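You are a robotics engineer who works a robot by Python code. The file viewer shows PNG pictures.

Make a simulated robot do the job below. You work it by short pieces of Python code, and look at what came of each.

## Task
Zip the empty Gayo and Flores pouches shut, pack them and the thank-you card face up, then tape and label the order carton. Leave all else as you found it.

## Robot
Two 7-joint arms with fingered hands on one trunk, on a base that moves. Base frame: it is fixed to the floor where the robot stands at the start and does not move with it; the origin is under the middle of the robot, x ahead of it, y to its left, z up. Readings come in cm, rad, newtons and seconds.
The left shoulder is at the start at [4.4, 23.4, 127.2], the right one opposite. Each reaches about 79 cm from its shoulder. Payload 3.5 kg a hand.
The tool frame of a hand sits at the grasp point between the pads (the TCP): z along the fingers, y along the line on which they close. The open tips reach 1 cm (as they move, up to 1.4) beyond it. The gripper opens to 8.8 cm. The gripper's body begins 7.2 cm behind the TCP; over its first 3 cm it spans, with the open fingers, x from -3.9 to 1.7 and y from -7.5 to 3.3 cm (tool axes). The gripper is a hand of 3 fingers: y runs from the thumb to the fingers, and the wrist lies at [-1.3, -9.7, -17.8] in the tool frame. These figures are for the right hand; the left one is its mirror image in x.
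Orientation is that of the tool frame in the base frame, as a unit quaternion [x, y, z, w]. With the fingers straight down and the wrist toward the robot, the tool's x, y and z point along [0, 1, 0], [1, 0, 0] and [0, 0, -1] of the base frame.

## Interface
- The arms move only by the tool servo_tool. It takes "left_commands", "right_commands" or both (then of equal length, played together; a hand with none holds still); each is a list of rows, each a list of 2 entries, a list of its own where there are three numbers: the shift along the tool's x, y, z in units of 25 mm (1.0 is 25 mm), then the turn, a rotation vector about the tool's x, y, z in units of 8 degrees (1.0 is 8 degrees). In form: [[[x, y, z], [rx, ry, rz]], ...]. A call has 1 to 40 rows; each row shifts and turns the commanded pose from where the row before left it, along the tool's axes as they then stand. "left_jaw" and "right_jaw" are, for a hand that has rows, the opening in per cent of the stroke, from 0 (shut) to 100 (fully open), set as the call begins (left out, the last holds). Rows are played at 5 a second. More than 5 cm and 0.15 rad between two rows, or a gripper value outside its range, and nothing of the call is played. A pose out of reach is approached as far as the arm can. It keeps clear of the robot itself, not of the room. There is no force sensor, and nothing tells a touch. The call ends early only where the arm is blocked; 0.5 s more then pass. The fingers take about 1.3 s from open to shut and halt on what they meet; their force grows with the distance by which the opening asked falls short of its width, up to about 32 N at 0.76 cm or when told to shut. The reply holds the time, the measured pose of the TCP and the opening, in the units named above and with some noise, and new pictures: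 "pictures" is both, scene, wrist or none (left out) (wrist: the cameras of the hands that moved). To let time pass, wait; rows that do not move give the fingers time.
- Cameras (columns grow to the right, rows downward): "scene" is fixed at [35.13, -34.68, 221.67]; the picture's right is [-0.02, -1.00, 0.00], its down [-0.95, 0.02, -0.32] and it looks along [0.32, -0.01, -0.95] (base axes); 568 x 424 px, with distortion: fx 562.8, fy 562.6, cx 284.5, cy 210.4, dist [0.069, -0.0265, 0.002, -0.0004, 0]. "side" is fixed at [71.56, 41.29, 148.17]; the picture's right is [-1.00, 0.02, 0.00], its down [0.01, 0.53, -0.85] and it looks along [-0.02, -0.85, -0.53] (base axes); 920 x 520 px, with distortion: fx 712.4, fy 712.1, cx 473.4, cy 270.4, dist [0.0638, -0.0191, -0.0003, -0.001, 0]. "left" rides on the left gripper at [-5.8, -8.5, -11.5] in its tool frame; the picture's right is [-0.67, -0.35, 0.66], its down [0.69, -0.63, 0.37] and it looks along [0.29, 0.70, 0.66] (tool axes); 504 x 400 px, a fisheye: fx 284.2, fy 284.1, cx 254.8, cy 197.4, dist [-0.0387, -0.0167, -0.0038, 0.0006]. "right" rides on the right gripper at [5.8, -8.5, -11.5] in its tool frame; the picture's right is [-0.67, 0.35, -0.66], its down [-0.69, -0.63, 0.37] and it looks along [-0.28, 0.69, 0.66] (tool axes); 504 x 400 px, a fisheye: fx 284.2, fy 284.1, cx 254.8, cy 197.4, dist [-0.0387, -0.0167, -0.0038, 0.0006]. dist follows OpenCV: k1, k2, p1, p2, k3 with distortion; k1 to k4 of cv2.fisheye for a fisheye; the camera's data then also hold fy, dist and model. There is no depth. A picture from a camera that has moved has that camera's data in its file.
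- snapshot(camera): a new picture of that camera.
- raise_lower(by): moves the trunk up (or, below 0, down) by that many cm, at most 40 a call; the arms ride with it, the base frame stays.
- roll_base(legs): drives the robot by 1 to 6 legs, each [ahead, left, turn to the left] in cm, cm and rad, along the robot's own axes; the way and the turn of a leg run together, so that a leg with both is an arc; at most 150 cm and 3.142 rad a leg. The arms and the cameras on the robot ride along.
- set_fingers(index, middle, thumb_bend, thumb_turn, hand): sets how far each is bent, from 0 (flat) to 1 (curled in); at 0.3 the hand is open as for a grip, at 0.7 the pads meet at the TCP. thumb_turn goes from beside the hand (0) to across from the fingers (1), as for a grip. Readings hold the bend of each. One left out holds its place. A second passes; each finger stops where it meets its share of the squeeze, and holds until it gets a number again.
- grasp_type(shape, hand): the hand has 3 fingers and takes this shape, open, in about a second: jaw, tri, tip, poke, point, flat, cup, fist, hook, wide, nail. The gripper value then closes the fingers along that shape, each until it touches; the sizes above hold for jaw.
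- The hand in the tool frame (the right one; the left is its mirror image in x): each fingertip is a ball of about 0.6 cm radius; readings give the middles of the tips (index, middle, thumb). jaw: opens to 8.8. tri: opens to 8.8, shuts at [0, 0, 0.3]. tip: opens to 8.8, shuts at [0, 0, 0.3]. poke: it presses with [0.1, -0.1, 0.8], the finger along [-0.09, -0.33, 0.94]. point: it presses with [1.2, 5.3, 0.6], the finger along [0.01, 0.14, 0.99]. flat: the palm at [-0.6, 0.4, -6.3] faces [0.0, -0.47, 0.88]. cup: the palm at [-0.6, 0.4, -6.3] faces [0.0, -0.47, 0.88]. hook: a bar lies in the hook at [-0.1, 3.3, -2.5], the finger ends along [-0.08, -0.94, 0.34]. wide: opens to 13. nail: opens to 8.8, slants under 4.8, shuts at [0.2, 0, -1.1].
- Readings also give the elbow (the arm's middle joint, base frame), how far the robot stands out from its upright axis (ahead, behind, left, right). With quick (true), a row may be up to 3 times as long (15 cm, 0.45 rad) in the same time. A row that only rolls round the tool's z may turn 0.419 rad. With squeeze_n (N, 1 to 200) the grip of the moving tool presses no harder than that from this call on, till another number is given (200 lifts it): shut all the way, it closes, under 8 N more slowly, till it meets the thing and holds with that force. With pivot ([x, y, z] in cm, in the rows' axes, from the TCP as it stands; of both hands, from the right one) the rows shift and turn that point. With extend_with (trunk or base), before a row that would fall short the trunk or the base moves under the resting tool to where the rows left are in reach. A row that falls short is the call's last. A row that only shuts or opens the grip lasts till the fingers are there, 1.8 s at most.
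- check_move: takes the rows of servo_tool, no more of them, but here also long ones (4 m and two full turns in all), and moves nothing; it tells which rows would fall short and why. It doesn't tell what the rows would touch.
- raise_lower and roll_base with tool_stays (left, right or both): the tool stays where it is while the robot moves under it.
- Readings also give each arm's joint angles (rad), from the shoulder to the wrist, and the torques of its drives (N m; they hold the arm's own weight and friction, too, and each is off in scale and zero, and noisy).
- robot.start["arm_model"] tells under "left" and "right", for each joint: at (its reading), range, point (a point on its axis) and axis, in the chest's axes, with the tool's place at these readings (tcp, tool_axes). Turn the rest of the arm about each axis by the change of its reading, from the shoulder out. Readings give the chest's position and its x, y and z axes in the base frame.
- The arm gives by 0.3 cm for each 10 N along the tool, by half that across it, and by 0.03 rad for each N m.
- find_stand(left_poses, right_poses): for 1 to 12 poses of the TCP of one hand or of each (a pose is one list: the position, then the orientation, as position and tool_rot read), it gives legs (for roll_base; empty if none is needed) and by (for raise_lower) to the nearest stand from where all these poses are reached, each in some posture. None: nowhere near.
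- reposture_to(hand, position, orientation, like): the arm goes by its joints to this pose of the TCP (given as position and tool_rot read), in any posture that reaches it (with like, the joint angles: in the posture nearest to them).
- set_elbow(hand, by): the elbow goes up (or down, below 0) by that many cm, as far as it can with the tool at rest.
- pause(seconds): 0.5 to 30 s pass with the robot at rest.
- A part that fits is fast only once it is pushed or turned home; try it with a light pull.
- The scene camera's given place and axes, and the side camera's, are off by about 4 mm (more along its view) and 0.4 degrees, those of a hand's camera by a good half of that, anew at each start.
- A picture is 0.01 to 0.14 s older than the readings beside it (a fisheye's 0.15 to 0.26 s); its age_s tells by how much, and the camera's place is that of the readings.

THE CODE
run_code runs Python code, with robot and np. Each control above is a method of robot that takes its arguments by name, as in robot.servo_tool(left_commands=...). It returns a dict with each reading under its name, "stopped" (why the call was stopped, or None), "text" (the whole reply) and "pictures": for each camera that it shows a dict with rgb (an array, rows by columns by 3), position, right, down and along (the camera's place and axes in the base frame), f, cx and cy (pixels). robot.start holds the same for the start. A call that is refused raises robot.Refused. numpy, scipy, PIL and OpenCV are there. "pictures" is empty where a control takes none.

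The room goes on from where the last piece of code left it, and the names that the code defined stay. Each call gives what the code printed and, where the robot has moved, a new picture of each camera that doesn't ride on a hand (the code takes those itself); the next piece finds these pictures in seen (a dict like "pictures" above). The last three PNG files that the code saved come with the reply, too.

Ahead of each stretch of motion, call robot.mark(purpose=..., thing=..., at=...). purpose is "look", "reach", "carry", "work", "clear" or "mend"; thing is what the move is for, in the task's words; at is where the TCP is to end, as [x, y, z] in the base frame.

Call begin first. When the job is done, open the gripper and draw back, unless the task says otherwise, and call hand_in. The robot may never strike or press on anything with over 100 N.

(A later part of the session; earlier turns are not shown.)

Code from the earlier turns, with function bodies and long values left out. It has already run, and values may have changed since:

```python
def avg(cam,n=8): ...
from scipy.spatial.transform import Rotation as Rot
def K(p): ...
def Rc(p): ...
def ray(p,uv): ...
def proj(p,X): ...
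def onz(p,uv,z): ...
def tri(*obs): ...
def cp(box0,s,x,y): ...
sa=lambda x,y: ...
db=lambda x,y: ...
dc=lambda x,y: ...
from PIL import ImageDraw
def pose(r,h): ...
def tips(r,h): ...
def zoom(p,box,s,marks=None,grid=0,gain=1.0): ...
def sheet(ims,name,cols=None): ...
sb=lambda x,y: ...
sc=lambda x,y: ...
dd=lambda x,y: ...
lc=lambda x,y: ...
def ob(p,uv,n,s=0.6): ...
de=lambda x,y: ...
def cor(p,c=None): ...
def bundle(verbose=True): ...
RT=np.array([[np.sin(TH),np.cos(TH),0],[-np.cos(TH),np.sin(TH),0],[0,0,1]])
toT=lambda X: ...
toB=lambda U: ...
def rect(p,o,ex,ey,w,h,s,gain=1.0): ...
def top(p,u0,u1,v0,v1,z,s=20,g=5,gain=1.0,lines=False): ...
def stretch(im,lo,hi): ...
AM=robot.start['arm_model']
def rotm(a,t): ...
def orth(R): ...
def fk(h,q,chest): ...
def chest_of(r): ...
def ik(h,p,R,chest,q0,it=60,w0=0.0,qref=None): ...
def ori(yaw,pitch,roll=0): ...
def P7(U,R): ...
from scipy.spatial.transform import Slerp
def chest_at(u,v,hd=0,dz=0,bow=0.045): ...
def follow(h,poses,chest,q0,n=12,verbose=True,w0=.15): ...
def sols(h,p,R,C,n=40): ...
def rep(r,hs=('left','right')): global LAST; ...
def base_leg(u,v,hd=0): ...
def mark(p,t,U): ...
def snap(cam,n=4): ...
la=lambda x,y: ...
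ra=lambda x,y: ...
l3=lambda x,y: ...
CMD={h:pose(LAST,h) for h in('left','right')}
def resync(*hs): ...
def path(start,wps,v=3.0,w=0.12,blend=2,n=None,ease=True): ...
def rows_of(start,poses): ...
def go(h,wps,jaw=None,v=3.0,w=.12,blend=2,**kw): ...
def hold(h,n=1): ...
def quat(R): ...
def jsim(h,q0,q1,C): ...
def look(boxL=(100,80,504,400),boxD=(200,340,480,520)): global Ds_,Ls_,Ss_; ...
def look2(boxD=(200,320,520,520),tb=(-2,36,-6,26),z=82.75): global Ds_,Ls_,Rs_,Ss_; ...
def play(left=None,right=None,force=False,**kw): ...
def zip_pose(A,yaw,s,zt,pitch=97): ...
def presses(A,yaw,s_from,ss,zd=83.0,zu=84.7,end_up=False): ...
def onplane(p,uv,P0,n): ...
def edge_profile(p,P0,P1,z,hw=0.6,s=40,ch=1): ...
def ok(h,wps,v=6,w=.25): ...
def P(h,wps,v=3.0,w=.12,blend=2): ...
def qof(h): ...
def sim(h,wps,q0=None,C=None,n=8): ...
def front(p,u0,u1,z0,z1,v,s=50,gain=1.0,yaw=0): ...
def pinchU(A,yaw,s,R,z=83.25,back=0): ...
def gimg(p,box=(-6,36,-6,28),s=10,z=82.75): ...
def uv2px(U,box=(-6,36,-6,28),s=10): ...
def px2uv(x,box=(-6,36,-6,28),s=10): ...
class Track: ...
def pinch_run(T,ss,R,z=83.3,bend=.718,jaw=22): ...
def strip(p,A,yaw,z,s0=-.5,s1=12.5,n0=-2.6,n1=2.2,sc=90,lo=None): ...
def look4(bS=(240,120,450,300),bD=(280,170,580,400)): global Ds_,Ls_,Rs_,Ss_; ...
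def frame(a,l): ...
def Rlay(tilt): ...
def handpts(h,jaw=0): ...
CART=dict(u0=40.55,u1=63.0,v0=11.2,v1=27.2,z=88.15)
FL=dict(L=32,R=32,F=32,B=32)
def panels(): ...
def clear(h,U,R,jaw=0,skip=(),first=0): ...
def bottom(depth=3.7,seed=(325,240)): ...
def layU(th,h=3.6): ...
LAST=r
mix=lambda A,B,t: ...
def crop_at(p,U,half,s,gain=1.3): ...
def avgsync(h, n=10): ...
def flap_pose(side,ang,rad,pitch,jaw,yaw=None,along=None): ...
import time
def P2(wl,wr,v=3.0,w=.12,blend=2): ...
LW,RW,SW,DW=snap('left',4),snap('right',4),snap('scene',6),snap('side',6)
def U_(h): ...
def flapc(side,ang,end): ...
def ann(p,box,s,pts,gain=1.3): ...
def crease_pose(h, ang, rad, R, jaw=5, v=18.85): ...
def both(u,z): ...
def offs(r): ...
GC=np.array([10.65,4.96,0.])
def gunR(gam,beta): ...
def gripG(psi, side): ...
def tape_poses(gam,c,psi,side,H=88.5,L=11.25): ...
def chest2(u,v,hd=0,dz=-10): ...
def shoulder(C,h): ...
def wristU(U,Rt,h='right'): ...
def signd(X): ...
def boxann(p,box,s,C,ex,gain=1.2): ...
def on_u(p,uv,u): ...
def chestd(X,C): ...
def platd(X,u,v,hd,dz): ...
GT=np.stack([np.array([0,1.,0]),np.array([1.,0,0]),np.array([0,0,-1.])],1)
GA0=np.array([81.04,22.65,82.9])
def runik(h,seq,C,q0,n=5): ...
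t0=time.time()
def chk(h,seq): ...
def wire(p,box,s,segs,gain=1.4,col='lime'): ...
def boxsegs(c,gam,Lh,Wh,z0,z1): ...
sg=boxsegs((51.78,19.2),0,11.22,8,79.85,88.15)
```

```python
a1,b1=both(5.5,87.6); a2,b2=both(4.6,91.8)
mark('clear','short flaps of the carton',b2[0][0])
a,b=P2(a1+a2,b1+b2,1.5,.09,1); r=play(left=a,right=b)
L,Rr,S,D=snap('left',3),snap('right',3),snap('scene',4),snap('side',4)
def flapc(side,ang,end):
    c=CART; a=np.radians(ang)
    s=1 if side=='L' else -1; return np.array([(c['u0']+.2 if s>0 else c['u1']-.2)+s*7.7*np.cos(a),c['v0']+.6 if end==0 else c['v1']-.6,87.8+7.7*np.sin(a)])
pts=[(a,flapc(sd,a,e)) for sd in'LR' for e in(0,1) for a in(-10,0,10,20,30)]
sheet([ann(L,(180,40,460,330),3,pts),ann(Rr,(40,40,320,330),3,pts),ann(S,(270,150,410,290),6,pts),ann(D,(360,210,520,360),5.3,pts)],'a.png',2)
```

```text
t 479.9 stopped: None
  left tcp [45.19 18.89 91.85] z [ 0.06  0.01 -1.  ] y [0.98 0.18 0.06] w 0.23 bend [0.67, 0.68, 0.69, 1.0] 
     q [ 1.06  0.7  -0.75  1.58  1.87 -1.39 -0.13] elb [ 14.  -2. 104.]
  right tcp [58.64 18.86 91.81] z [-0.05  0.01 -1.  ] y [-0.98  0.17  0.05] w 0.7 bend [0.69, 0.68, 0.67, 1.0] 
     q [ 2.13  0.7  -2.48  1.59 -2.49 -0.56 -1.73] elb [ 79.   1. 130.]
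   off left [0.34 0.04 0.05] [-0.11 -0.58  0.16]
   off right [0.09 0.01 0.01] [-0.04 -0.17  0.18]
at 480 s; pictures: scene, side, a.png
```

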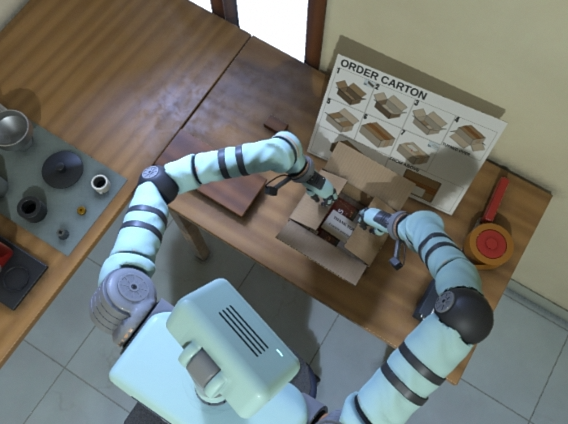

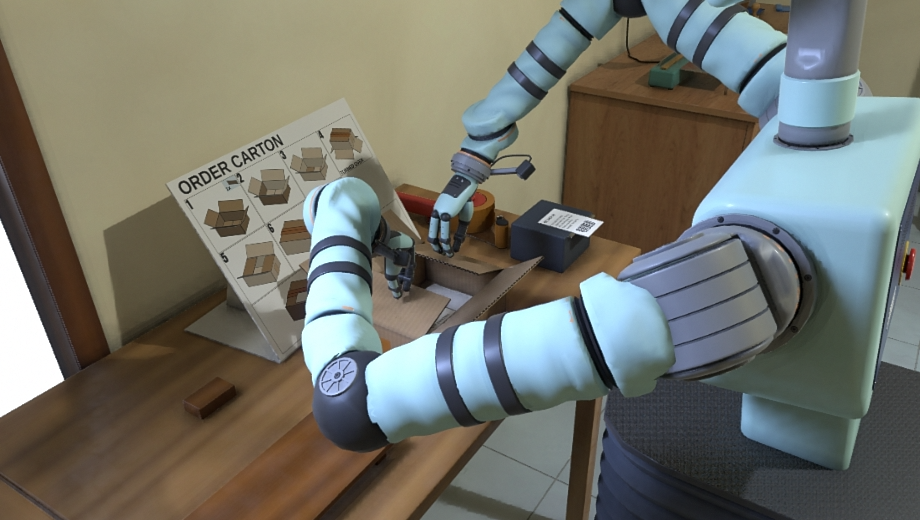

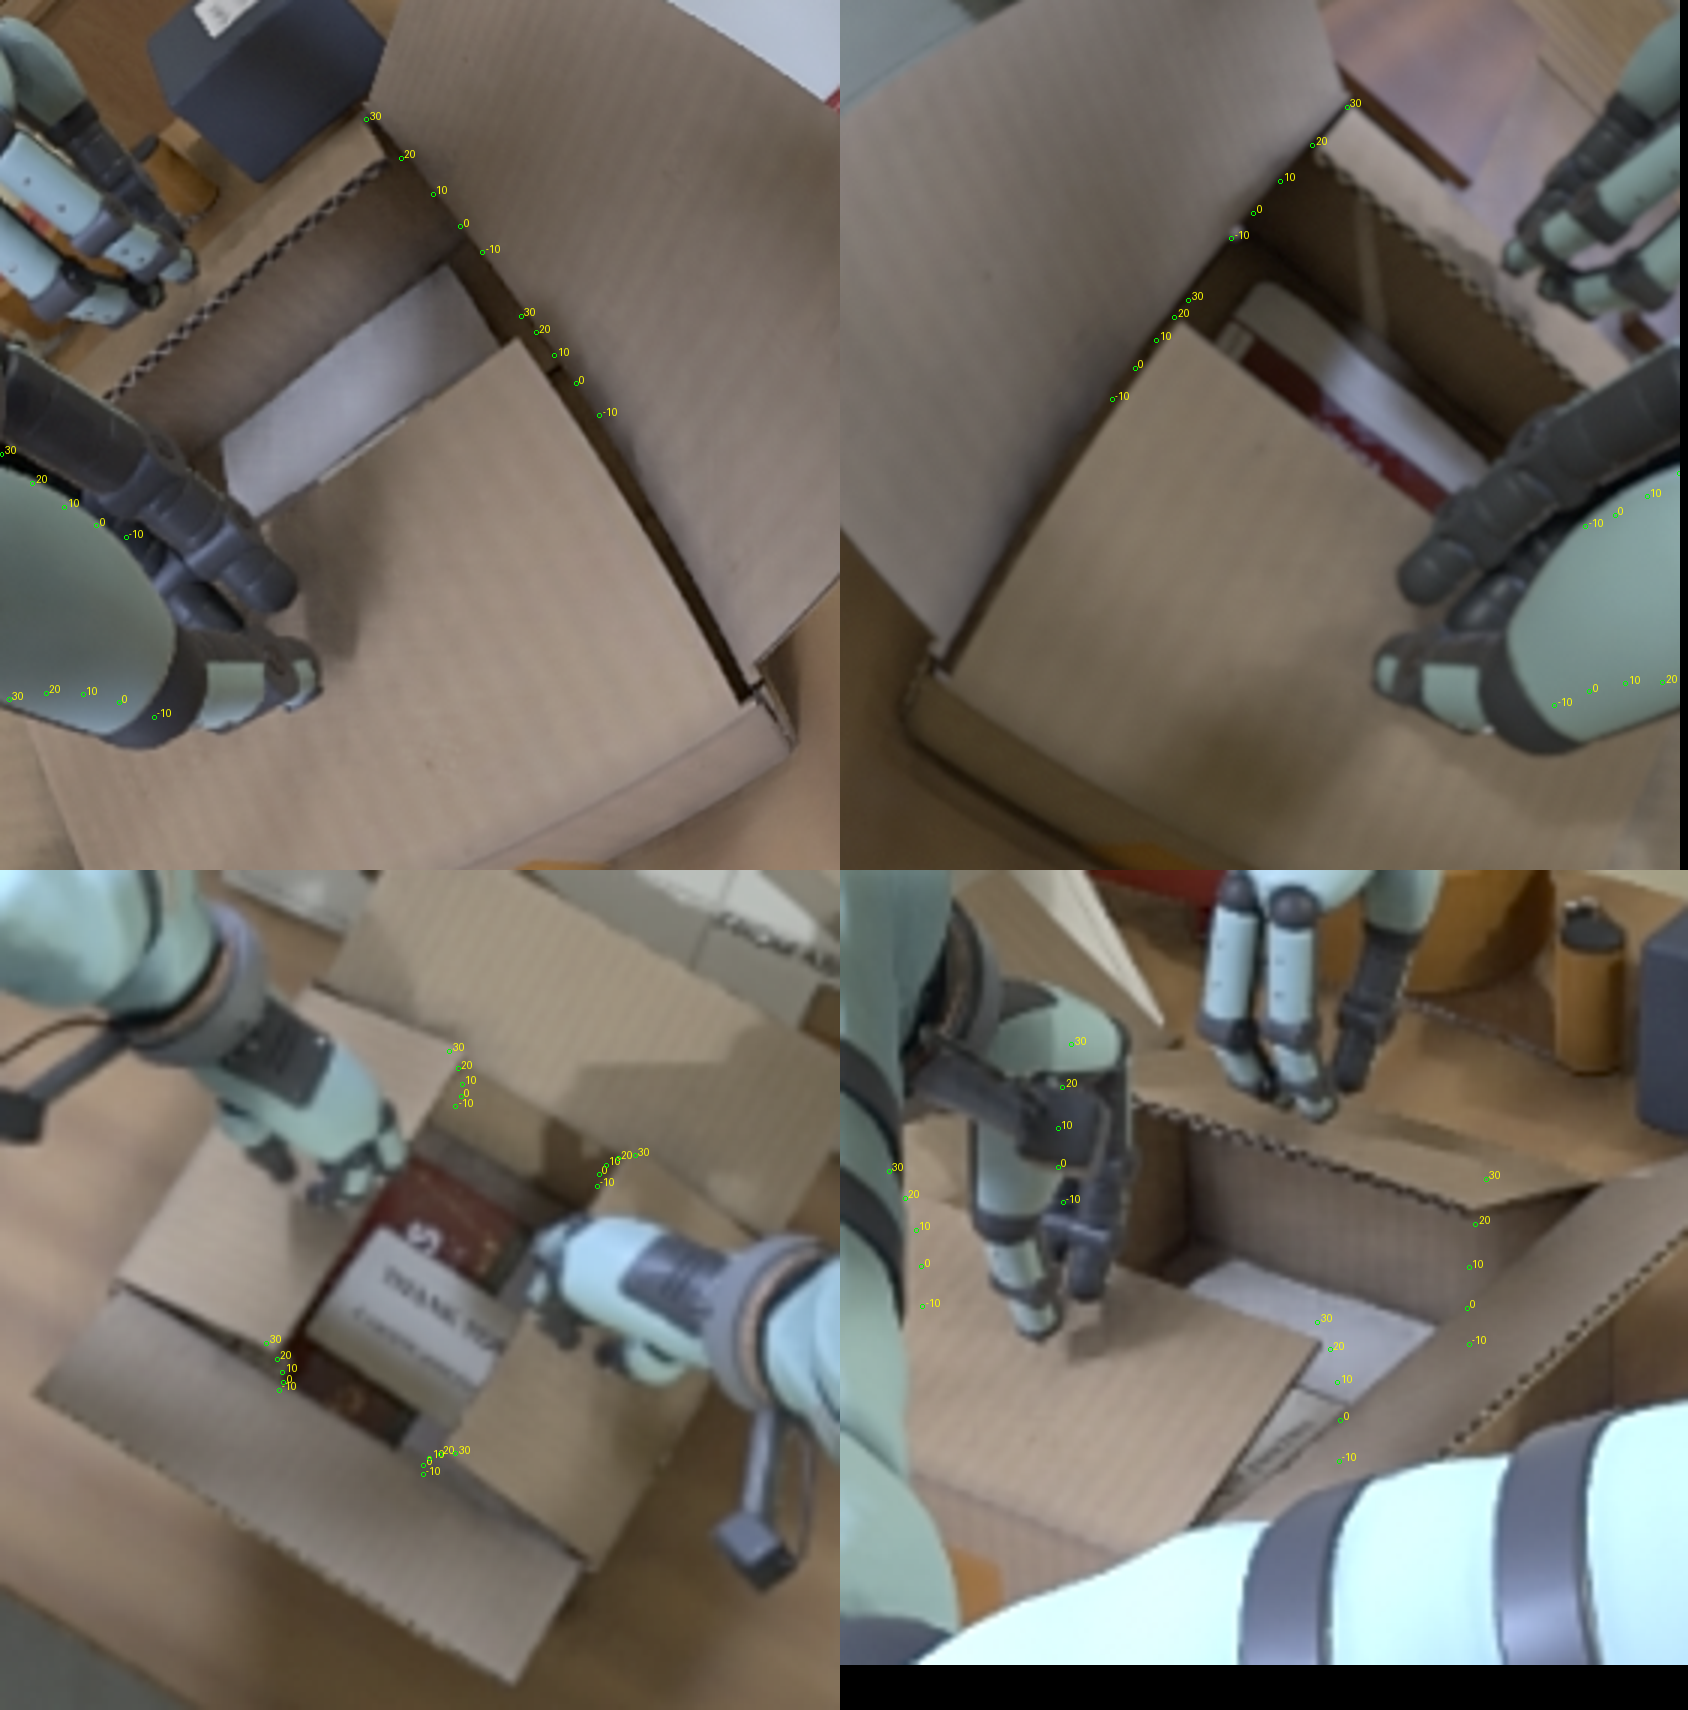

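```python
BOX=dict(c=np.array([51.78,19.2]),gam=0.,L=11.17,W=8.0,ze=87.75,zl=88.1)
FL.update(L=157,R=157,F=32,B=32)
def bR(B=None): B=B or BOX; return rotm([0,0,1],np.radians(B['gam']))
def bU(x,B=None): B=B or BOX; return bR(B)@np.array(x,float)+[B['c'][0],B['c'][1],0]
def bL(U,B=None): B=B or BOX; return (np.array(U,float)-[B['c'][0],B['c'][1],0])@bR(B)
def panels(B=None):
    B=B or BOX; L,Wd,ze,zl=B['L']-.15,B['W']-.15,B['ze'],B['zl']; o={}
    o['wL']=([-L,-Wd,ze],[0,2*Wd,0],[0,0,79.85-ze]);o['wR']=([L,-Wd,ze],[0,2*Wd,0],[0,0,79.85-ze]);o['wF']=([-L,-Wd,zl],[2*L,0,0],[0,0,79.85-zl]);o['wB']=([-L,Wd,zl],[2*L,0,0],[0,0,79.85-zl])
    cs=lambda k:(7.8*np.cos(np.radians(FL[k])),7.8*np.sin(np.radians(FL[k])))
    a,b=cs('L');o['fL']=([-L,-Wd+.4,ze],[0,2*Wd-.8,0],[-a,0,b]);a,b=cs('R');o['fR']=([L,-Wd+.4,ze],[0,2*Wd-.8,0],[a,0,b])
    a,b=cs('F');o['fF']=([-L,-Wd,zl],[2*L,0,0],[0,-a,b]);a,b=cs('B');o['fB']=([-L,Wd,zl],[2*L,0,0],[0,a,b])
    o={k:(bU(v[0],B),bR(B)@v[1],bR(B)@v[2]) for k,v in o.items()}
    o['sign']=([33,33,80],[42,4,0],[-1.4,15,26]); o['table']=([0,0,79.85],[95,0,0],[0,56,0])
    o['disp']=([78.4,4.9,87.3],[11.6,0,0],[0,14.3,0]); o['dispL']=([78.4,8,87.2],[0,11.2,0],[0,0,-7]); o['shelf']=([1,7.1,82.55],[27.7,0,0],[0,12.3,0])
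    return {k:tuple(np.array(x,float) for x in v) for k,v in o.items()}
def clear(h,U,R,jaw=0,skip=(),first=0,B=None,n=3):
    pts,rr=handpts(h,jaw); X=np.array(U)+pts@(RT.T@R).T; out={}
    for k,(o,a,b) in panels(B).items():
        if k in skip: continue
        s=np.clip((X-o)@a/(a@a),0,1);t=np.clip((X-o)@b/(b@b),0,1); d=(np.linalg.norm(X-o-s[:,None]*a-t[:,None]*b,axis=1)-rr-.15)[first:]
        out[k]=(round(float(d.min()),2),int(d.argmin())+first)
    return dict(sorted(out.items(),key=lambda kv:kv[1][0])[:n])
def wall_pose(h,B,y,R,z=86.0,gap=0.):
    s=-1 if h=='left' else 1; k='wL' if s<0 else 'wR'; x=B['L']+4.5
    for i in range(25):
        d=clear(h,bU([s*x,y,z],B),R,5,B=B,n=20)[k][0]-gap; x-=d*.8
    return bU([s*x,y,z],B)
def turn_seq(g1=85,c1=(51,14.5),n=9):
    out={'left':[],'right':[]}; Bs=[]
    for t in np.linspace(0,1,n):
        B=dict(BOX); B['gam']=g1*t; B['c']=BOX['c']+(np.array(c1)-BOX['c'])*t**1.5; Bs.append(B)
        for h,y,y0,y1,p0,p1 in(('left',-5.2,-80,-42,72,78),('right',4,62,66,78,82)):
            R=ori(y0+(y1-y0)*t,p0+(p1-p0)*t); out[h].append((wall_pose(h,B,y,R),R))
    return out,Bs
TS,Bs=turn_seq()
for h in TS:
    for (U,R),B in zip(TS[h],Bs): print(h,round(B['gam']),U.round(1),bL(U,B).round(2),clear(h,U,R,5,B=B))
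```

```text
left 0 [38.2 14.  86. ] [-13.63  -5.2   86.  ] {'wL': (0.0, 3), 'fL': (0.0, 3), 'wF': (1.66, 3)}
left 11 [39.3 11.4 86. ] [-13.62  -5.2   86.  ] {'wL': (-0.0, 3), 'fL': (-0.0, 3), 'wF': (1.51, 3)}
left 21 [40.8  8.8 86. ] [-13.65  -5.2   86.  ] {'wL': (-0.0, 6), 'fL': (-0.0, 6), 'wF': (1.37, 3)}
left 32 [42.6  6.4 86. ] [-13.81  -5.2   86.  ] {'wL': (0.0, 6), 'fL': (0.0, 6), 'wF': (1.32, 3)}
left 42 [44.7  4.3 86. ] [-13.93  -5.2   86.  ] {'wL': (0.0, 6), 'fL': (0.0, 6), 'wF': (1.29, 3)}
left 53 [47.1  2.5 86. ] [-14.03  -5.2   86.  ] {'wL': (0.0, 6), 'fL': (0.0, 6), 'wF': (1.2, 4)}
left 64 [49.7  1.2 86. ] [-14.1  -5.2  86. ] {'wL': (-0.0, 6), 'fL': (-0.0, 6), 'wF': (1.11, 4)}
left 74 [52.3  0.3 86. ] [-14.16  -5.2   86.  ] {'wL': (0.0, 6), 'fL': (0.0, 6), 'wF': (1.06, 4)}
left 85 [54.9 -0.1 86. ] [-14.18  -5.2   86.  ] {'wL': (-0.0, 6), 'fL': (-0.0, 6), 'fF': (1.04, 4)}
right 0 [65.6 23.2 86. ] [13.79  4.   86.  ] {'wR': (0.0, 3), 'fR': (0.0, 3), 'wB': (1.28, 7)}
right 11 [64.5 25.5 86. ] [13.7  4.  86. ] {'wR': (0.0, 3), 'fR': (0.0, 3), 'wB': (1.27, 7)}
right 21 [62.9 27.3 86. ] [13.56  4.   86.  ] {'wR': (0.0, 3), 'fR': (0.0, 3), 'wB': (1.37, 7)}
right 32 [60.8 28.6 86. ] [13.36  4.   86.  ] {'wR': (-0.0, 3), 'fR': (0.0, 3), 'wB': (1.26, 4)}
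right 42 [58.5 29.3 86. ] [13.12  4.   86.  ] {'wR': (0.0, 3), 'fR': (0.01, 3), 'wB': (1.05, 4)}
right 53 [55.9 29.5 86. ] [12.83  4.   86.  ] {'wR': (0.0, 3), 'fR': (0.01, 3), 'wB': (0.93, 4)}
right 64 [53.2 29.1 86. ] [12.51  4.   86.  ] {'wR': (-0.0, 3), 'fR': (0.01, 3), 'wB': (0.89, 4)}
right 74 [50.6 28.4 86. ] [12.39  4.   86.  ] {'wR': (-0.0, 9), 'fR': (0.23, 3), 'wB': (1.05, 4)}
right 85 [48.1 27.6 86. ] [12.75  4.   86.  ] {'wR': (0.0, 9), 'fR': (0.23, 9), 'wB': (1.69, 4)}
at 480 s; pictures: none, as the robot has not moved
```

```python
def wall_pose(h,B,y,R,z=85.6,gap=0.,jaw=95):
    s=-1 if h=='left' else 1; k='wL' if s<0 else 'wR'; x=B['L']+3.5
    off=RT.T@R@np.array([-.2*s,.6+.0435*jaw,.3])
    for i in range(25):
        d=clear(h,bU([s*x,y,z],B)-off,R,jaw,B=B,n=20)[k][0]-gap; x-=d*.8
    return bU([s*x,y,z],B)-off
def turn_seq(g1=85,c1=(51,14.5),n=9):
    out={'left':[],'right':[]}; Bs=[]
    for t in np.linspace(0,1,n):
        B=dict(BOX); B['gam']=g1*t; B['c']=BOX['c']+(np.array(c1)-BOX['c'])*t**1.5; Bs.append(B)
        for h,y,y0,y1,p0,p1 in(('left',-5.2,-82,-52,70,78),('right',3.6,60,89,74,84)):
            R=ori(y0+(y1-y0)*t,p0+(p1-p0)*t); out[h].append((wall_pose(h,B,y,R),R))
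    return out,Bs
TS,Bs=turn_seq()
for h in TS:
    for (U,R),B in zip(TS[h],Bs): print(h,round(B['gam']),U.round(1),bL(U,B).round(2),clear(h,U,R,95,B=B,n=4), wristU(U,RT.T@R,h).round(0))
pre={}
for h in TS:
    s=-1 if h=='left' else 1; U,R=TS[h][0]
    pre[h]=[(U+[s*.3,(19-U[1])*.4,8.5],mix(CMD[h][1],R,.7)),(U+[s*1.2,0,3.5],R),(U+[s*.7,0,0],R)]
    print(h,[np.round(x[0],1) for x in pre[h]]); print(ok(h,pre[h]+TS[h]))
```

```text
left 0 [35.4 13.2 84.3] [-16.4   -6.03  84.26] {'wL': (0.0, 0), 'shelf': (0.2, 9), 'fL': (0.31, 3), 'wF': (1.27, 3)} [20. 12. 98.]
left 11 [36.6 10.6 84.3] [-16.41  -5.49  84.34] {'wL': (0.0, 0), 'fL': (0.29, 3), 'wF': (1.29, 3), 'shelf': (1.35, 9)} [22.  9. 98.]
left 21 [38.1  8.  84.4] [-16.48  -4.94  84.42] {'wL': (0.0, 1), 'fL': (0.22, 6), 'wF': (1.37, 0), 'fF': (1.54, 3)} [24.  5. 98.]
left 32 [39.9  5.7 84.5] [-16.52  -4.39  84.5 ] {'wL': (0.0, 1), 'fL': (0.15, 6), 'wF': (1.46, 0), 'fF': (1.64, 3)} [26.  2. 99.]
left 42 [41.9  3.5 84.6] [-16.57  -3.84  84.58] {'wL': (0.0, 6), 'fL': (0.15, 6), 'wF': (1.6, 0), 'fF': (1.78, 3)} [28. -1. 99.]
left 53 [44.1  1.7 84.7] [-16.55  -3.31  84.66] {'wL': (0.0, 6), 'fL': (0.15, 6), 'wF': (1.77, 0), 'fF': (1.93, 3)} [31. -3. 99.]
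left 64 [46.5  0.2 84.7] [-16.45  -2.81  84.75] {'wL': (-0.0, 6), 'fL': (0.14, 6), 'wF': (1.94, 0), 'fF': (2.08, 3)} [ 34.  -6. 100.]
left 74 [49.  -1.  84.8] [-16.29  -2.34  84.83] {'wL': (0.0, 6), 'fL': (0.15, 6), 'wF': (2.1, 3), 'fF': (2.23, 3)} [ 37.  -7. 100.]
left 85 [51.5 -1.7 84.9] [-16.05  -1.91  84.91] {'wL': (-0.0, 6), 'fL': (0.14, 6), 'wF': (2.24, 3), 'fF': (2.36, 3)} [ 40.  -9. 100.]
right 0 [67.9 20.3 84.6] [16.09  1.11 84.58] {'wR': (0.0, 0), 'fR': (0.18, 3), 'table': (2.34, 2), 'wB': (2.95, 6)} [81. 14. 99.]
right 11 [67.2 22.5 84.7] [15.84  0.64 84.69] {'wR': (-0.0, 3), 'fR': (0.14, 3), 'table': (2.54, 2), 'wB': (3.08, 6)} [80. 18. 99.]
right 21 [66.1 24.5 84.8] [15.57  0.21 84.79] {'wR': (-0.0, 3), 'fR': (0.14, 3), 'table': (2.74, 2), 'wB': (3.23, 6)} [ 79.  20. 100.]
right 32 [64.6 26.  84.9] [15.24 -0.17 84.89] {'wR': (0.0, 3), 'fR': (0.14, 3), 'table': (2.94, 2), 'wB': (3.39, 6)} [ 78.  23. 100.]
right 42 [62.8 27.2 85. ] [14.85 -0.49 84.99] {'wR': (0.0, 3), 'fR': (0.14, 3), 'table': (3.14, 2), 'fF': (3.47, 17)} [ 76.  25. 101.]
right 53 [60.6 27.9 85.1] [14.4  -0.76 85.09] {'wR': (0.0, 3), 'fR': (0.14, 3), 'fF': (2.15, 17), 'table': (3.35, 2)} [ 73.  27. 101.]
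right 64 [58.3 28.2 85.2] [13.91 -0.96 85.2 ] {'wR': (0.0, 3), 'fR': (0.14, 3), 'fF': (1.75, 17), 'wF': (3.41, 10)} [ 71.  28. 101.]
right 74 [55.8 27.9 85.3] [13.37 -1.08 85.3 ] {'wR': (-0.0, 3), 'fR': (0.14, 3), 'fF': (2.19, 17), 'wF': (2.34, 10)} [ 68.  28. 102.]
right 85 [53.3 27.2 85.4] [12.8  -1.14 85.4 ] {'wR': (-0.0, 3), 'fR': (0.14, 3), 'wF': (1.28, 9), 'fF': (1.45, 10)} [ 65.  28. 102.]
left [array([35.1, 15.5, 92.8]), array([34.2, 13.2, 87.8]), array([34.7, 13.2, 84.3])]
(True, [2, 3, 4, 5, 6, 7, 8, 9, 10, 11, 12, 13], 'every row is in reach')
right [array([68.2, 19.8, 93.1]), array([69.1, 20.3, 88.1]), array([68.6, 20.3, 84.6])]
(True, [2, 3, 4, 5, 6, 7, 8, 9, 10, 11, 12, 13], 'every row is in reach')
at 480 s; pictures: scene, side
```

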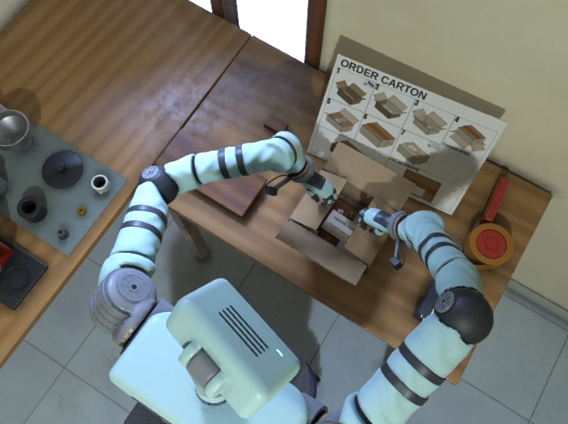

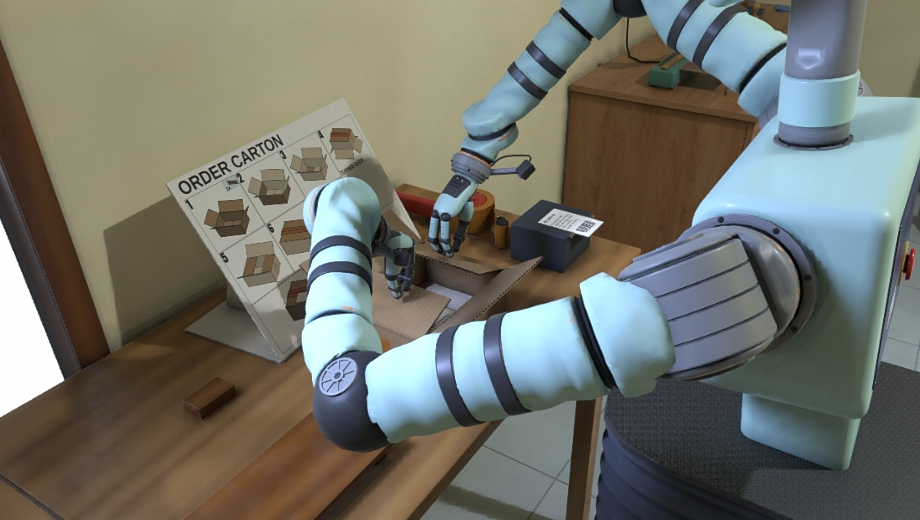

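```python
JW={'left':70,'right':90}
def turn_seq(g1=85,c1=(51,14.5),n=9):
    out={'left':[],'right':[]}; Bs=[]
    for t in np.linspace(0,1,n):
        B=dict(BOX); B['gam']=g1*t; B['c']=BOX['c']+(np.array(c1)-BOX['c'])*t**1.5; Bs.append(B)
        for h,y,y0,y1,p0,p1 in(('left',-5.2,-82,-50,70,75),('right',3.6,60,89,77,86)):
            R=ori(y0+(y1-y0)*t,p0+(p1-p0)*t); out[h].append((wall_pose(h,B,y,R,z=85.9,jaw=JW[h]),R))
    return out,Bs
TS,Bs=turn_seq()
pre={}
for h in TS:
    s=-1 if h=='left' else 1; U,R=TS[h][0]
    pre[h]=[(U+[-s*1.0,(19-U[1])*.4,7.5],mix(CMD[h][1],R,.7)),(U+[s*1.2,0,3.5],R),(U+[s*.7,0,0],R)]
    print(ok(h,pre[h]+TS[h])[0],[clear(h,U,R,JW[h],B=B,skip=('wL','wR','fL','fR'),n=1) for (U,R),B in zip(TS[h],Bs)])
a,b=P2(pre['left'],pre['right'],2.2,.12)
for h,ps in(('left',a),('right',b)):
    print(h,[list(clear(h,toT(p),R,min(JW[h],5+15*(i+1)),n=1).items())[0] for i,(p,R) in enumerate(ps)])
```

```text
True [{'wF': (1.22, 3)}, {'wF': (1.22, 3)}, {'wF': (1.3, 3)}, {'wF': (1.42, 3)}, {'wF': (1.55, 3)}, {'wF': (1.69, 3)}, {'wF': (1.82, 3)}, {'wF': (1.97, 3)}, {'wF': (2.1, 3)}]
True [{'wB': (2.86, 6)}, {'wB': (3.01, 6)}, {'wB': (3.15, 6)}, {'wB': (3.3, 6)}, {'wB': (3.44, 6)}, {'fF': (2.98, 17)}, {'fF': (2.8, 17)}, {'wF': (2.64, 9)}, {'wF': (1.45, 9)}]
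left [('fL', (0.79, 0)), ('fL', (1.29, 0)), ('fL', (2.15, 0)), ('fL', (3.05, 0)), ('fL', (3.42, 0)), ('fL', (2.9, 0)), ('wL', (1.79, 0)), ('wL', (1.04, 0)), ('wL', (0.83, 3)), ('wL', (0.7, 3))]
right [('fR', (0.74, 0)), ('fR', (1.26, 0)), ('fR', (2.14, 0)), ('fR', (3.08, 0)), ('fR', (3.46, 0)), ('fR', (2.94, 0)), ('wR', (1.75, 0)), ('wR', (1.02, 0)), ('wR', (0.81, 3)), ('wR', (0.7, 3))]
at 480 s; pictures: scene, side
```

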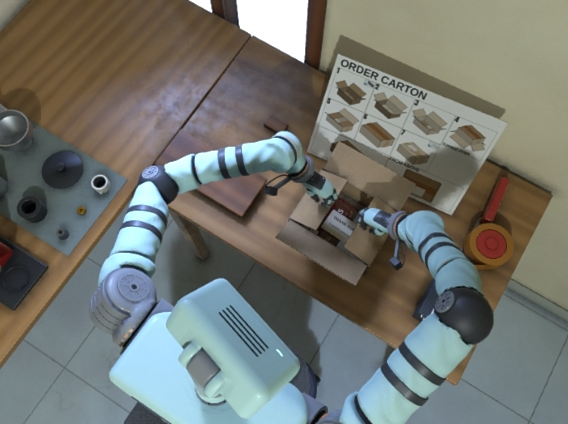

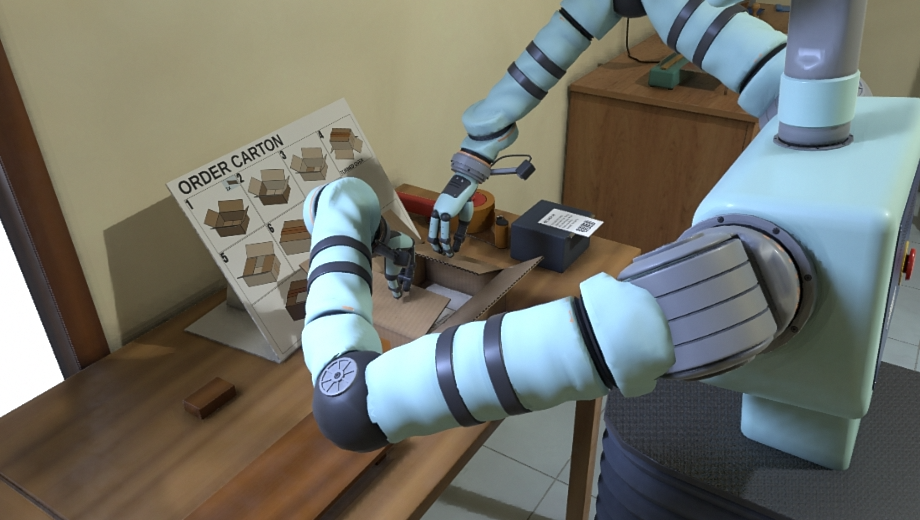

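```python
mark('reach','order carton',pre['right'][-1][0])
r=play(left=a,right=b,lj=JW['left'],rj=JW['right'])
print(toT(tips(r,'left')),toT(tips(r,'right')))
look4((230,130,470,310),(270,180,580,420))
```

```text
t 482.3 stopped: None
  left tcp [35.85 13.14 84.79] z [ 0.34  0.04 -0.94] y [0.93 0.13 0.34] w 6.4 bend [0.42, 0.42, 0.41, 0.99] 
     q [ 0.55  0.82 -0.45  1.7   2.08 -1.26 -0.67] elb [  7. -13.  97.]
  right tcp [68.38 20.46 85.19] z [-0.19  0.11 -0.98] y [-0.85  0.49  0.22] w 7.92 bend [0.34, 0.34, 0.33, 0.98] 
     q [ 1.74  1.06 -2.21  1.64 -2.41 -0.31 -2.12] elb [ 92.  -2. 122.]
   off left [ 0.25 -0.17 -0.15] [-0.22 -0.15  0.1 ]
   off right [-0.12  0.06  0.01] [-0.26 -0.18  0.08]
[[39.4  13.15 85.64]
 [39.13 14.6  85.69]
 [32.44 12.65 83.22]] [[64.31 22.3  85.87]
 [64.95 23.42 85.91]
 [72.22 18.24 83.97]]
at 482 s; pictures: scene, side, a.png
```

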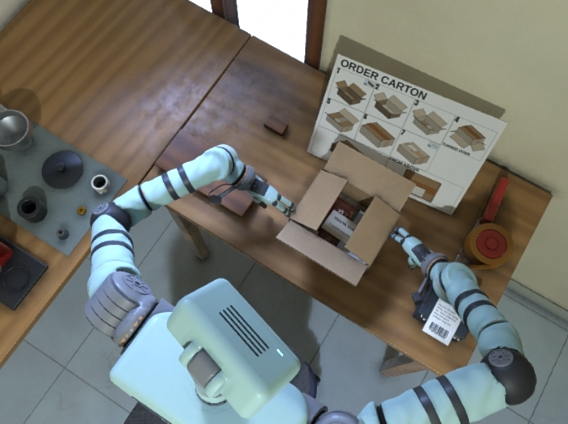

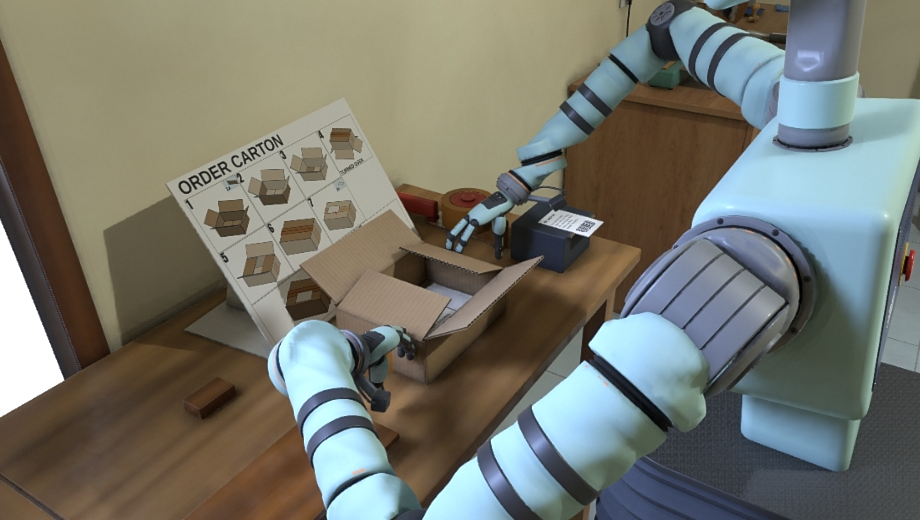

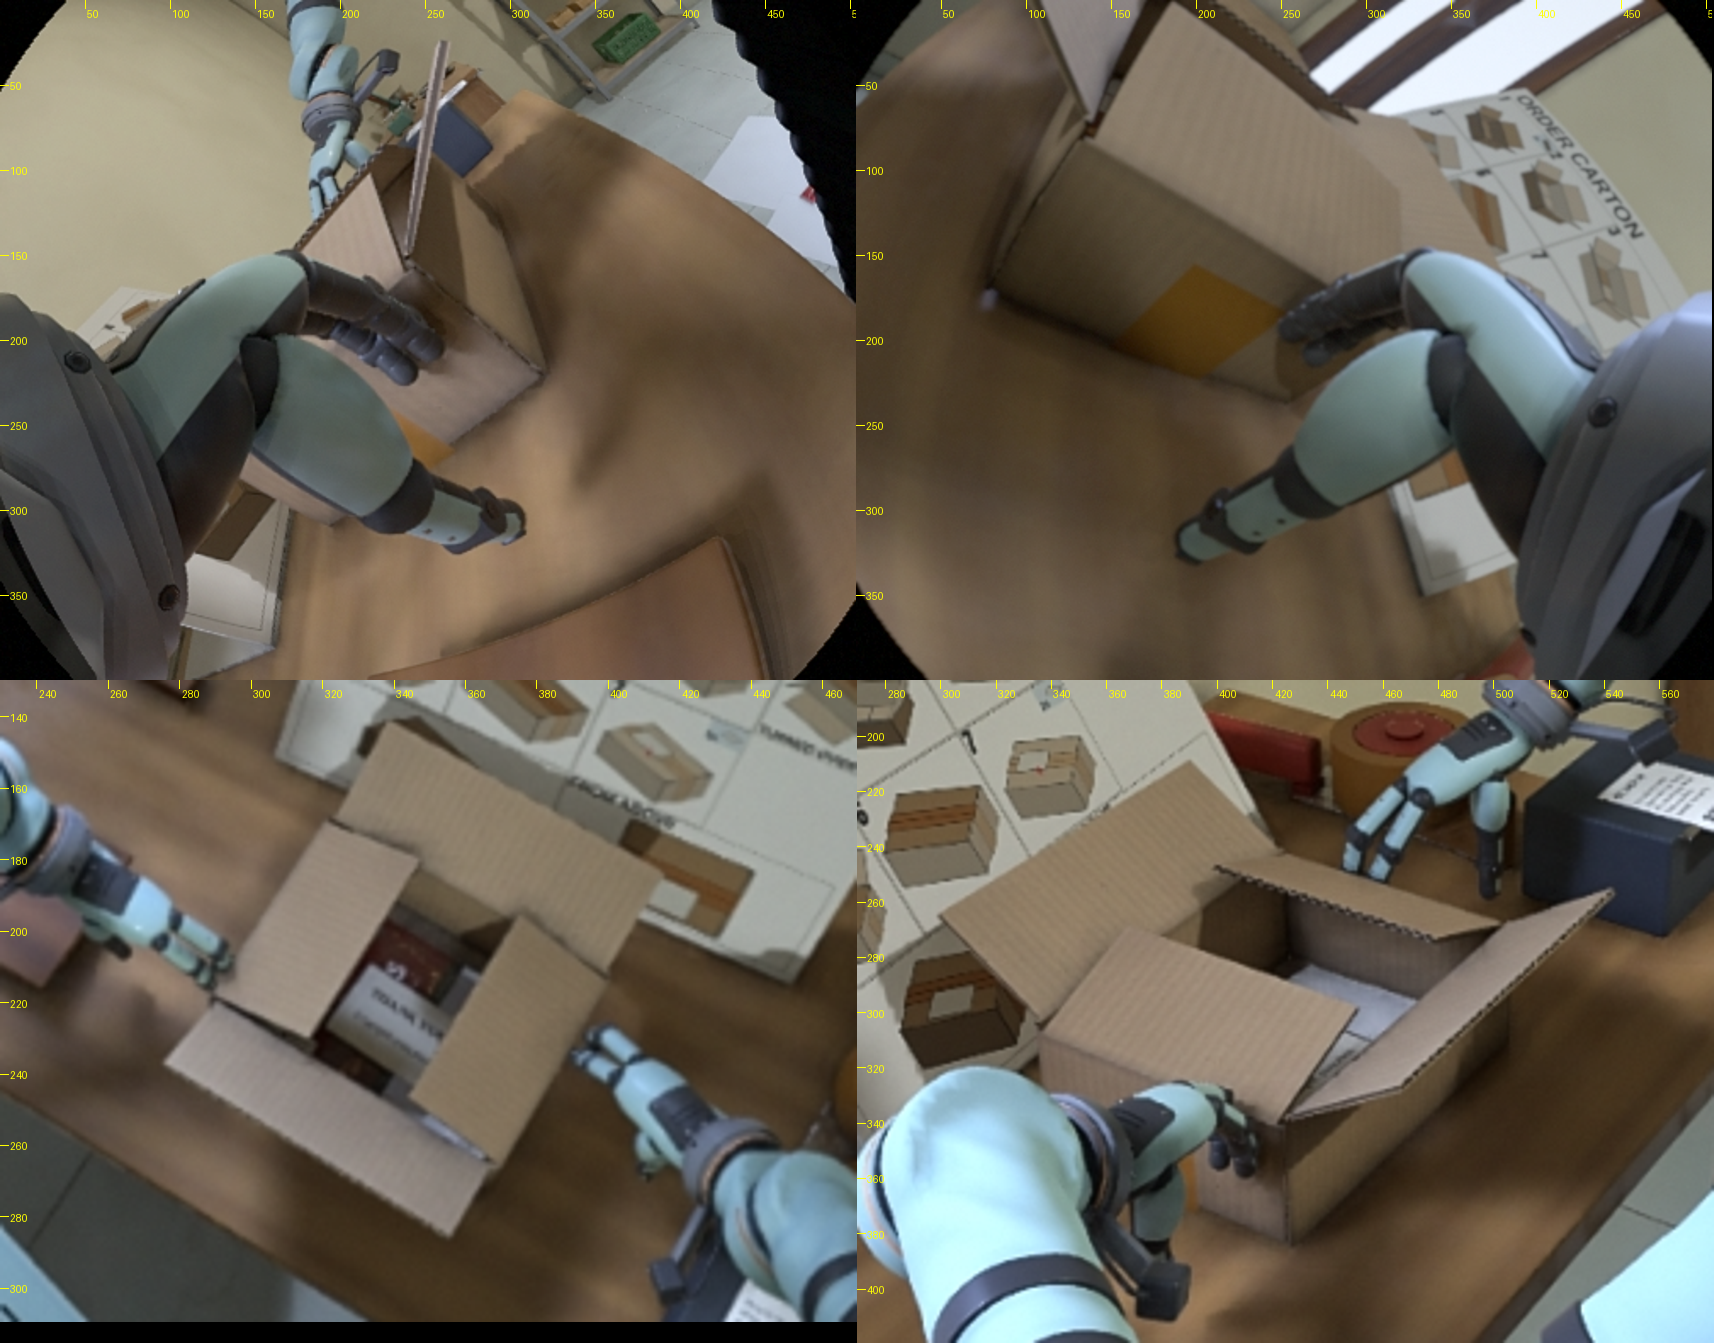

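```python
OL=np.array([.25,-.1,-.1]); OR=np.array([-.1,0,0])
wl=[(U-OL,R) for U,R in TS['left']]; wr=[(U-OR,R) for U,R in TS['right']]
def Psync(wl,wr,n_per):
    # same number of rows for each leg of both hands, smoothed
    out=[]
    for h,w in(('left',wl),('right',wr)):
        Pp=np.array([CMD[h][0]]+[toB(x[0]) for x in w]); sl=Slerp(np.arange(len(Pp)),Rot.from_matrix([CMD[h][1]]+[x[1] for x in w]))
        T=np.r_[0,np.cumsum(n_per if hasattr(n_per,'__len__') else [n_per]*len(w))]; N=int(np.ceil(T[-1]))+1; ps=[]
        for t in np.linspace(-.5,T[-1]+.5,N+1)[1:]:
            tt=np.interp(np.clip(t+np.linspace(-.5,.5,7),0,T[-1]),T,np.arange(len(Pp)))
            ps.append((np.array([np.interp(tt,np.arange(len(Pp)),Pp[:,k]).mean() for k in range(3)]),sl(tt).mean().as_matrix()))
        out.append(ps)
    return out
a,b=Psync(wl[:5],wr[:5],[1.5,2.5,2.5,2.5,2.5])
mark('work','order carton',wr[-1][0])
r=play(left=a,right=b)
S,D=snap('scene',2),snap('side',2); B=Bs[4]
sg=boxsegs(B['c'],B['gam'],B['L'],B['W'],79.85,88.1)
sheet([wire(S,(240,130,460,320),4.2,sg,1.2),wire(D,(280,180,580,430),3.2,sg,1.2)],'b.png',2)
```

```text
t 485.6 stopped: None
  left tcp [42.87  3.56 85.2 ] z [ 0.29  0.12 -0.95] y [0.87 0.38 0.31] w 6.5 bend [0.42, 0.4, 0.41, 0.99] 
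     q [ 0.33  0.78 -0.54  2.25  1.28 -1.06  0.05] elb [  7. -19.  93.]
  right tcp [62.72 27.41 85.55] z [-0.14  0.04 -0.99] y [-0.95  0.28  0.14] w 7.93 bend [0.33, 0.34, 0.33, 0.98] 
     q [ 1.8   0.64 -2.39  1.08 -2.45 -0.78 -1.66] elb [ 81.   3. 120.]
   off left [ 0.38 -0.27  0.01] [ 0.01 -0.58 -0.31]
   off right [-0.03  0.11  0.02] [-0.2  -0.29 -0.93]
at 486 s; pictures: scene, side, b.png
```

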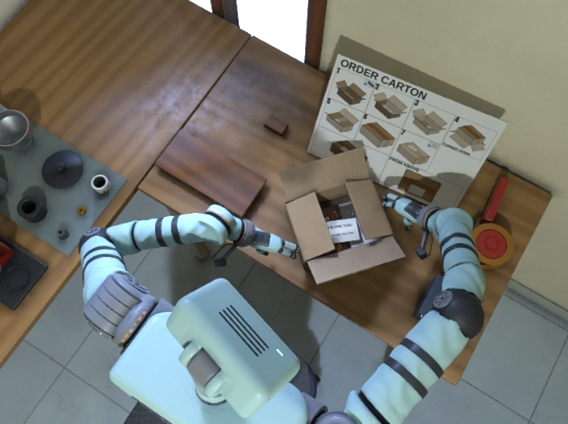

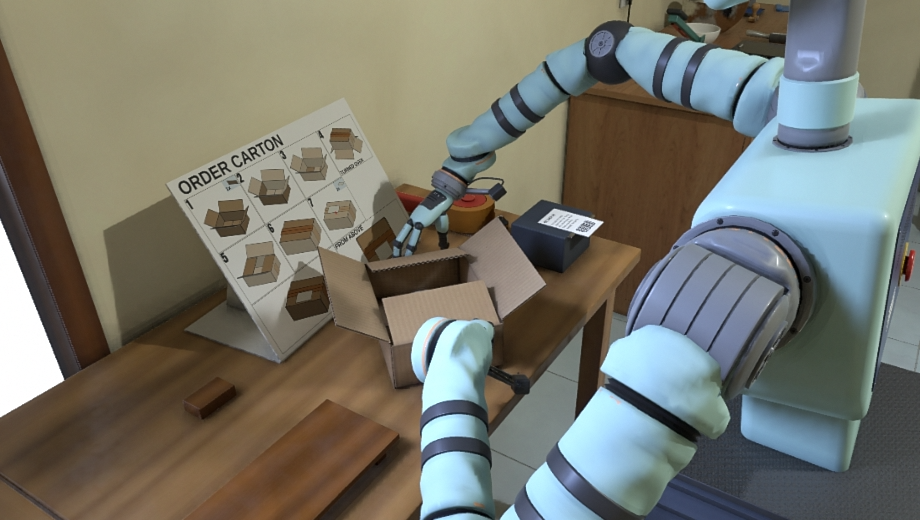

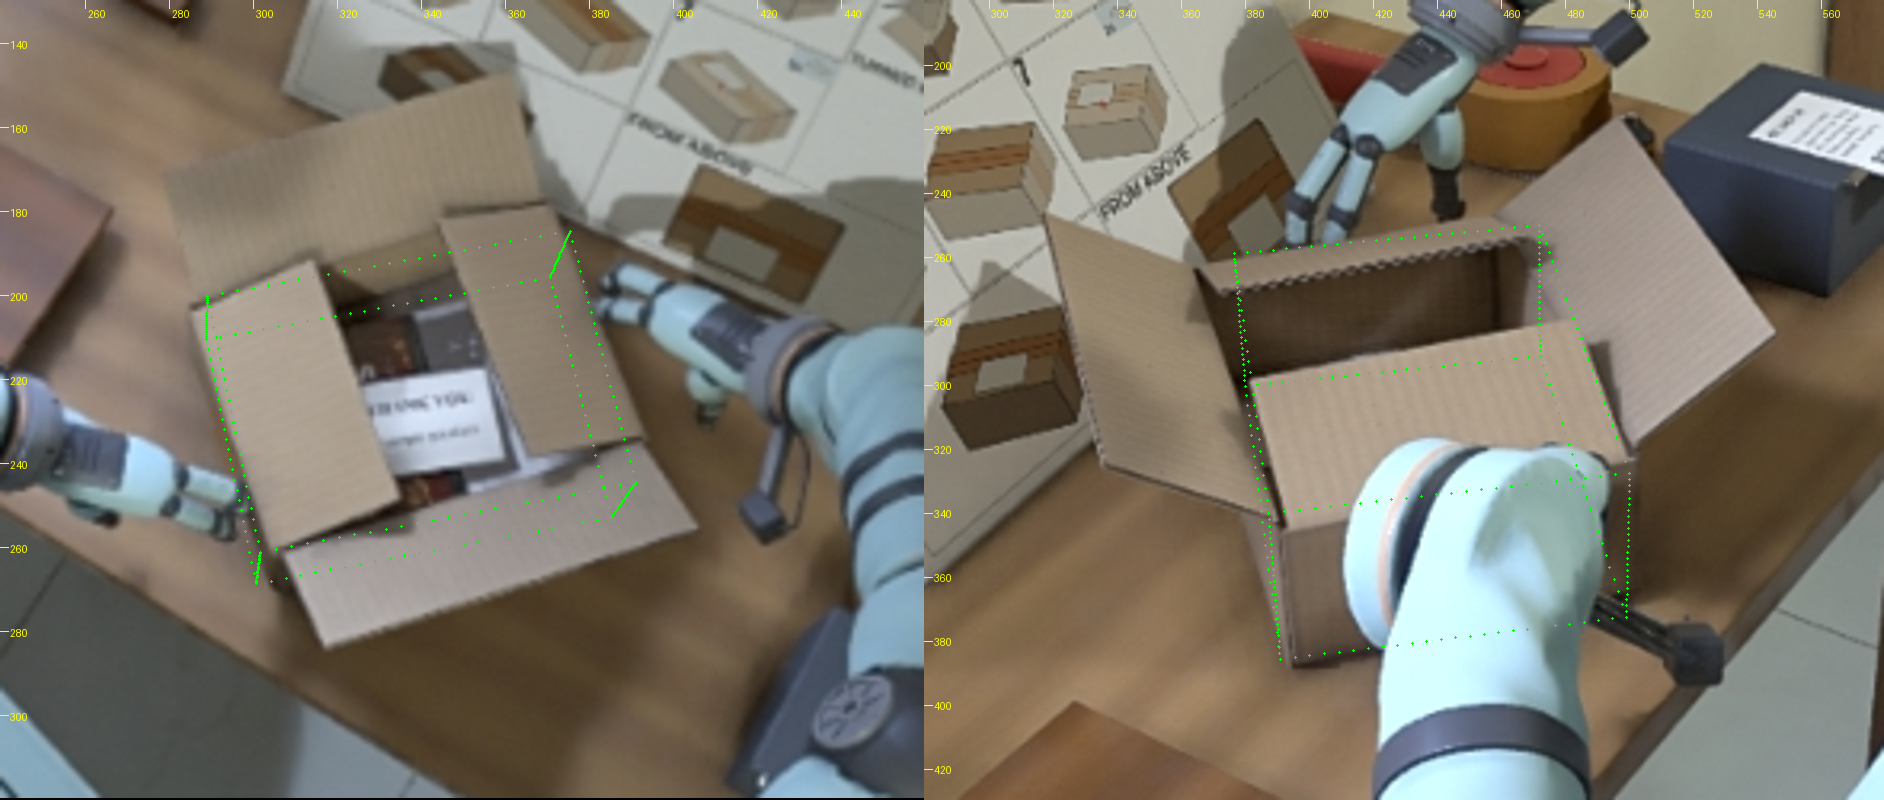

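```python
a,b=Psync(wl[5:],wr[5:],[2.5,2.5,2.5,2.8])
r=play(left=a,right=b)
S,D=snap('scene',4),snap('side',4); L,Rr=snap('left',2),snap('right',2); B=Bs[-1]
sg=boxsegs(B['c'],B['gam'],B['L'],B['W'],79.85,88.1)
sheet([wire(S,(240,130,460,320),4.2,sg,1.2),wire(D,(300,200,600,450),3.2,sg,1.2),wire(L,(0,0,504,400),1.85,sg,1.2),wire(Rr,(0,0,504,400),1.85,sg,1.2)],'c.png',2)
```

```text
t 489.8 stopped: None
  left tcp [52.57 -1.13 85.46] z [ 0.21  0.16 -0.96] y [0.74 0.62 0.27] w 6.45 bend [0.42, 0.42, 0.41, 0.99] 
     q [ 0.25  0.33 -0.79  2.37  0.64 -1.52  0.63] elb [ 19. -22.  86.]
  right tcp [53.12 26.97 85.94] z [-0.07  0.   -1.  ] y [-1.    0.01  0.07] w 7.94 bend [0.33, 0.34, 0.34, 0.98] 
     q [ 1.8   0.34 -2.4   0.77 -2.51 -1.03 -1.46] elb [ 72.   4. 117.]
   off left [ 0.38 -0.04  0.11] [-0.09 -0.6   0.02]
   off right [-0.02 -0.19  0.06] [ 0.02 -0.16  0.28]
at 490 s; pictures: scene, side, c.png
```

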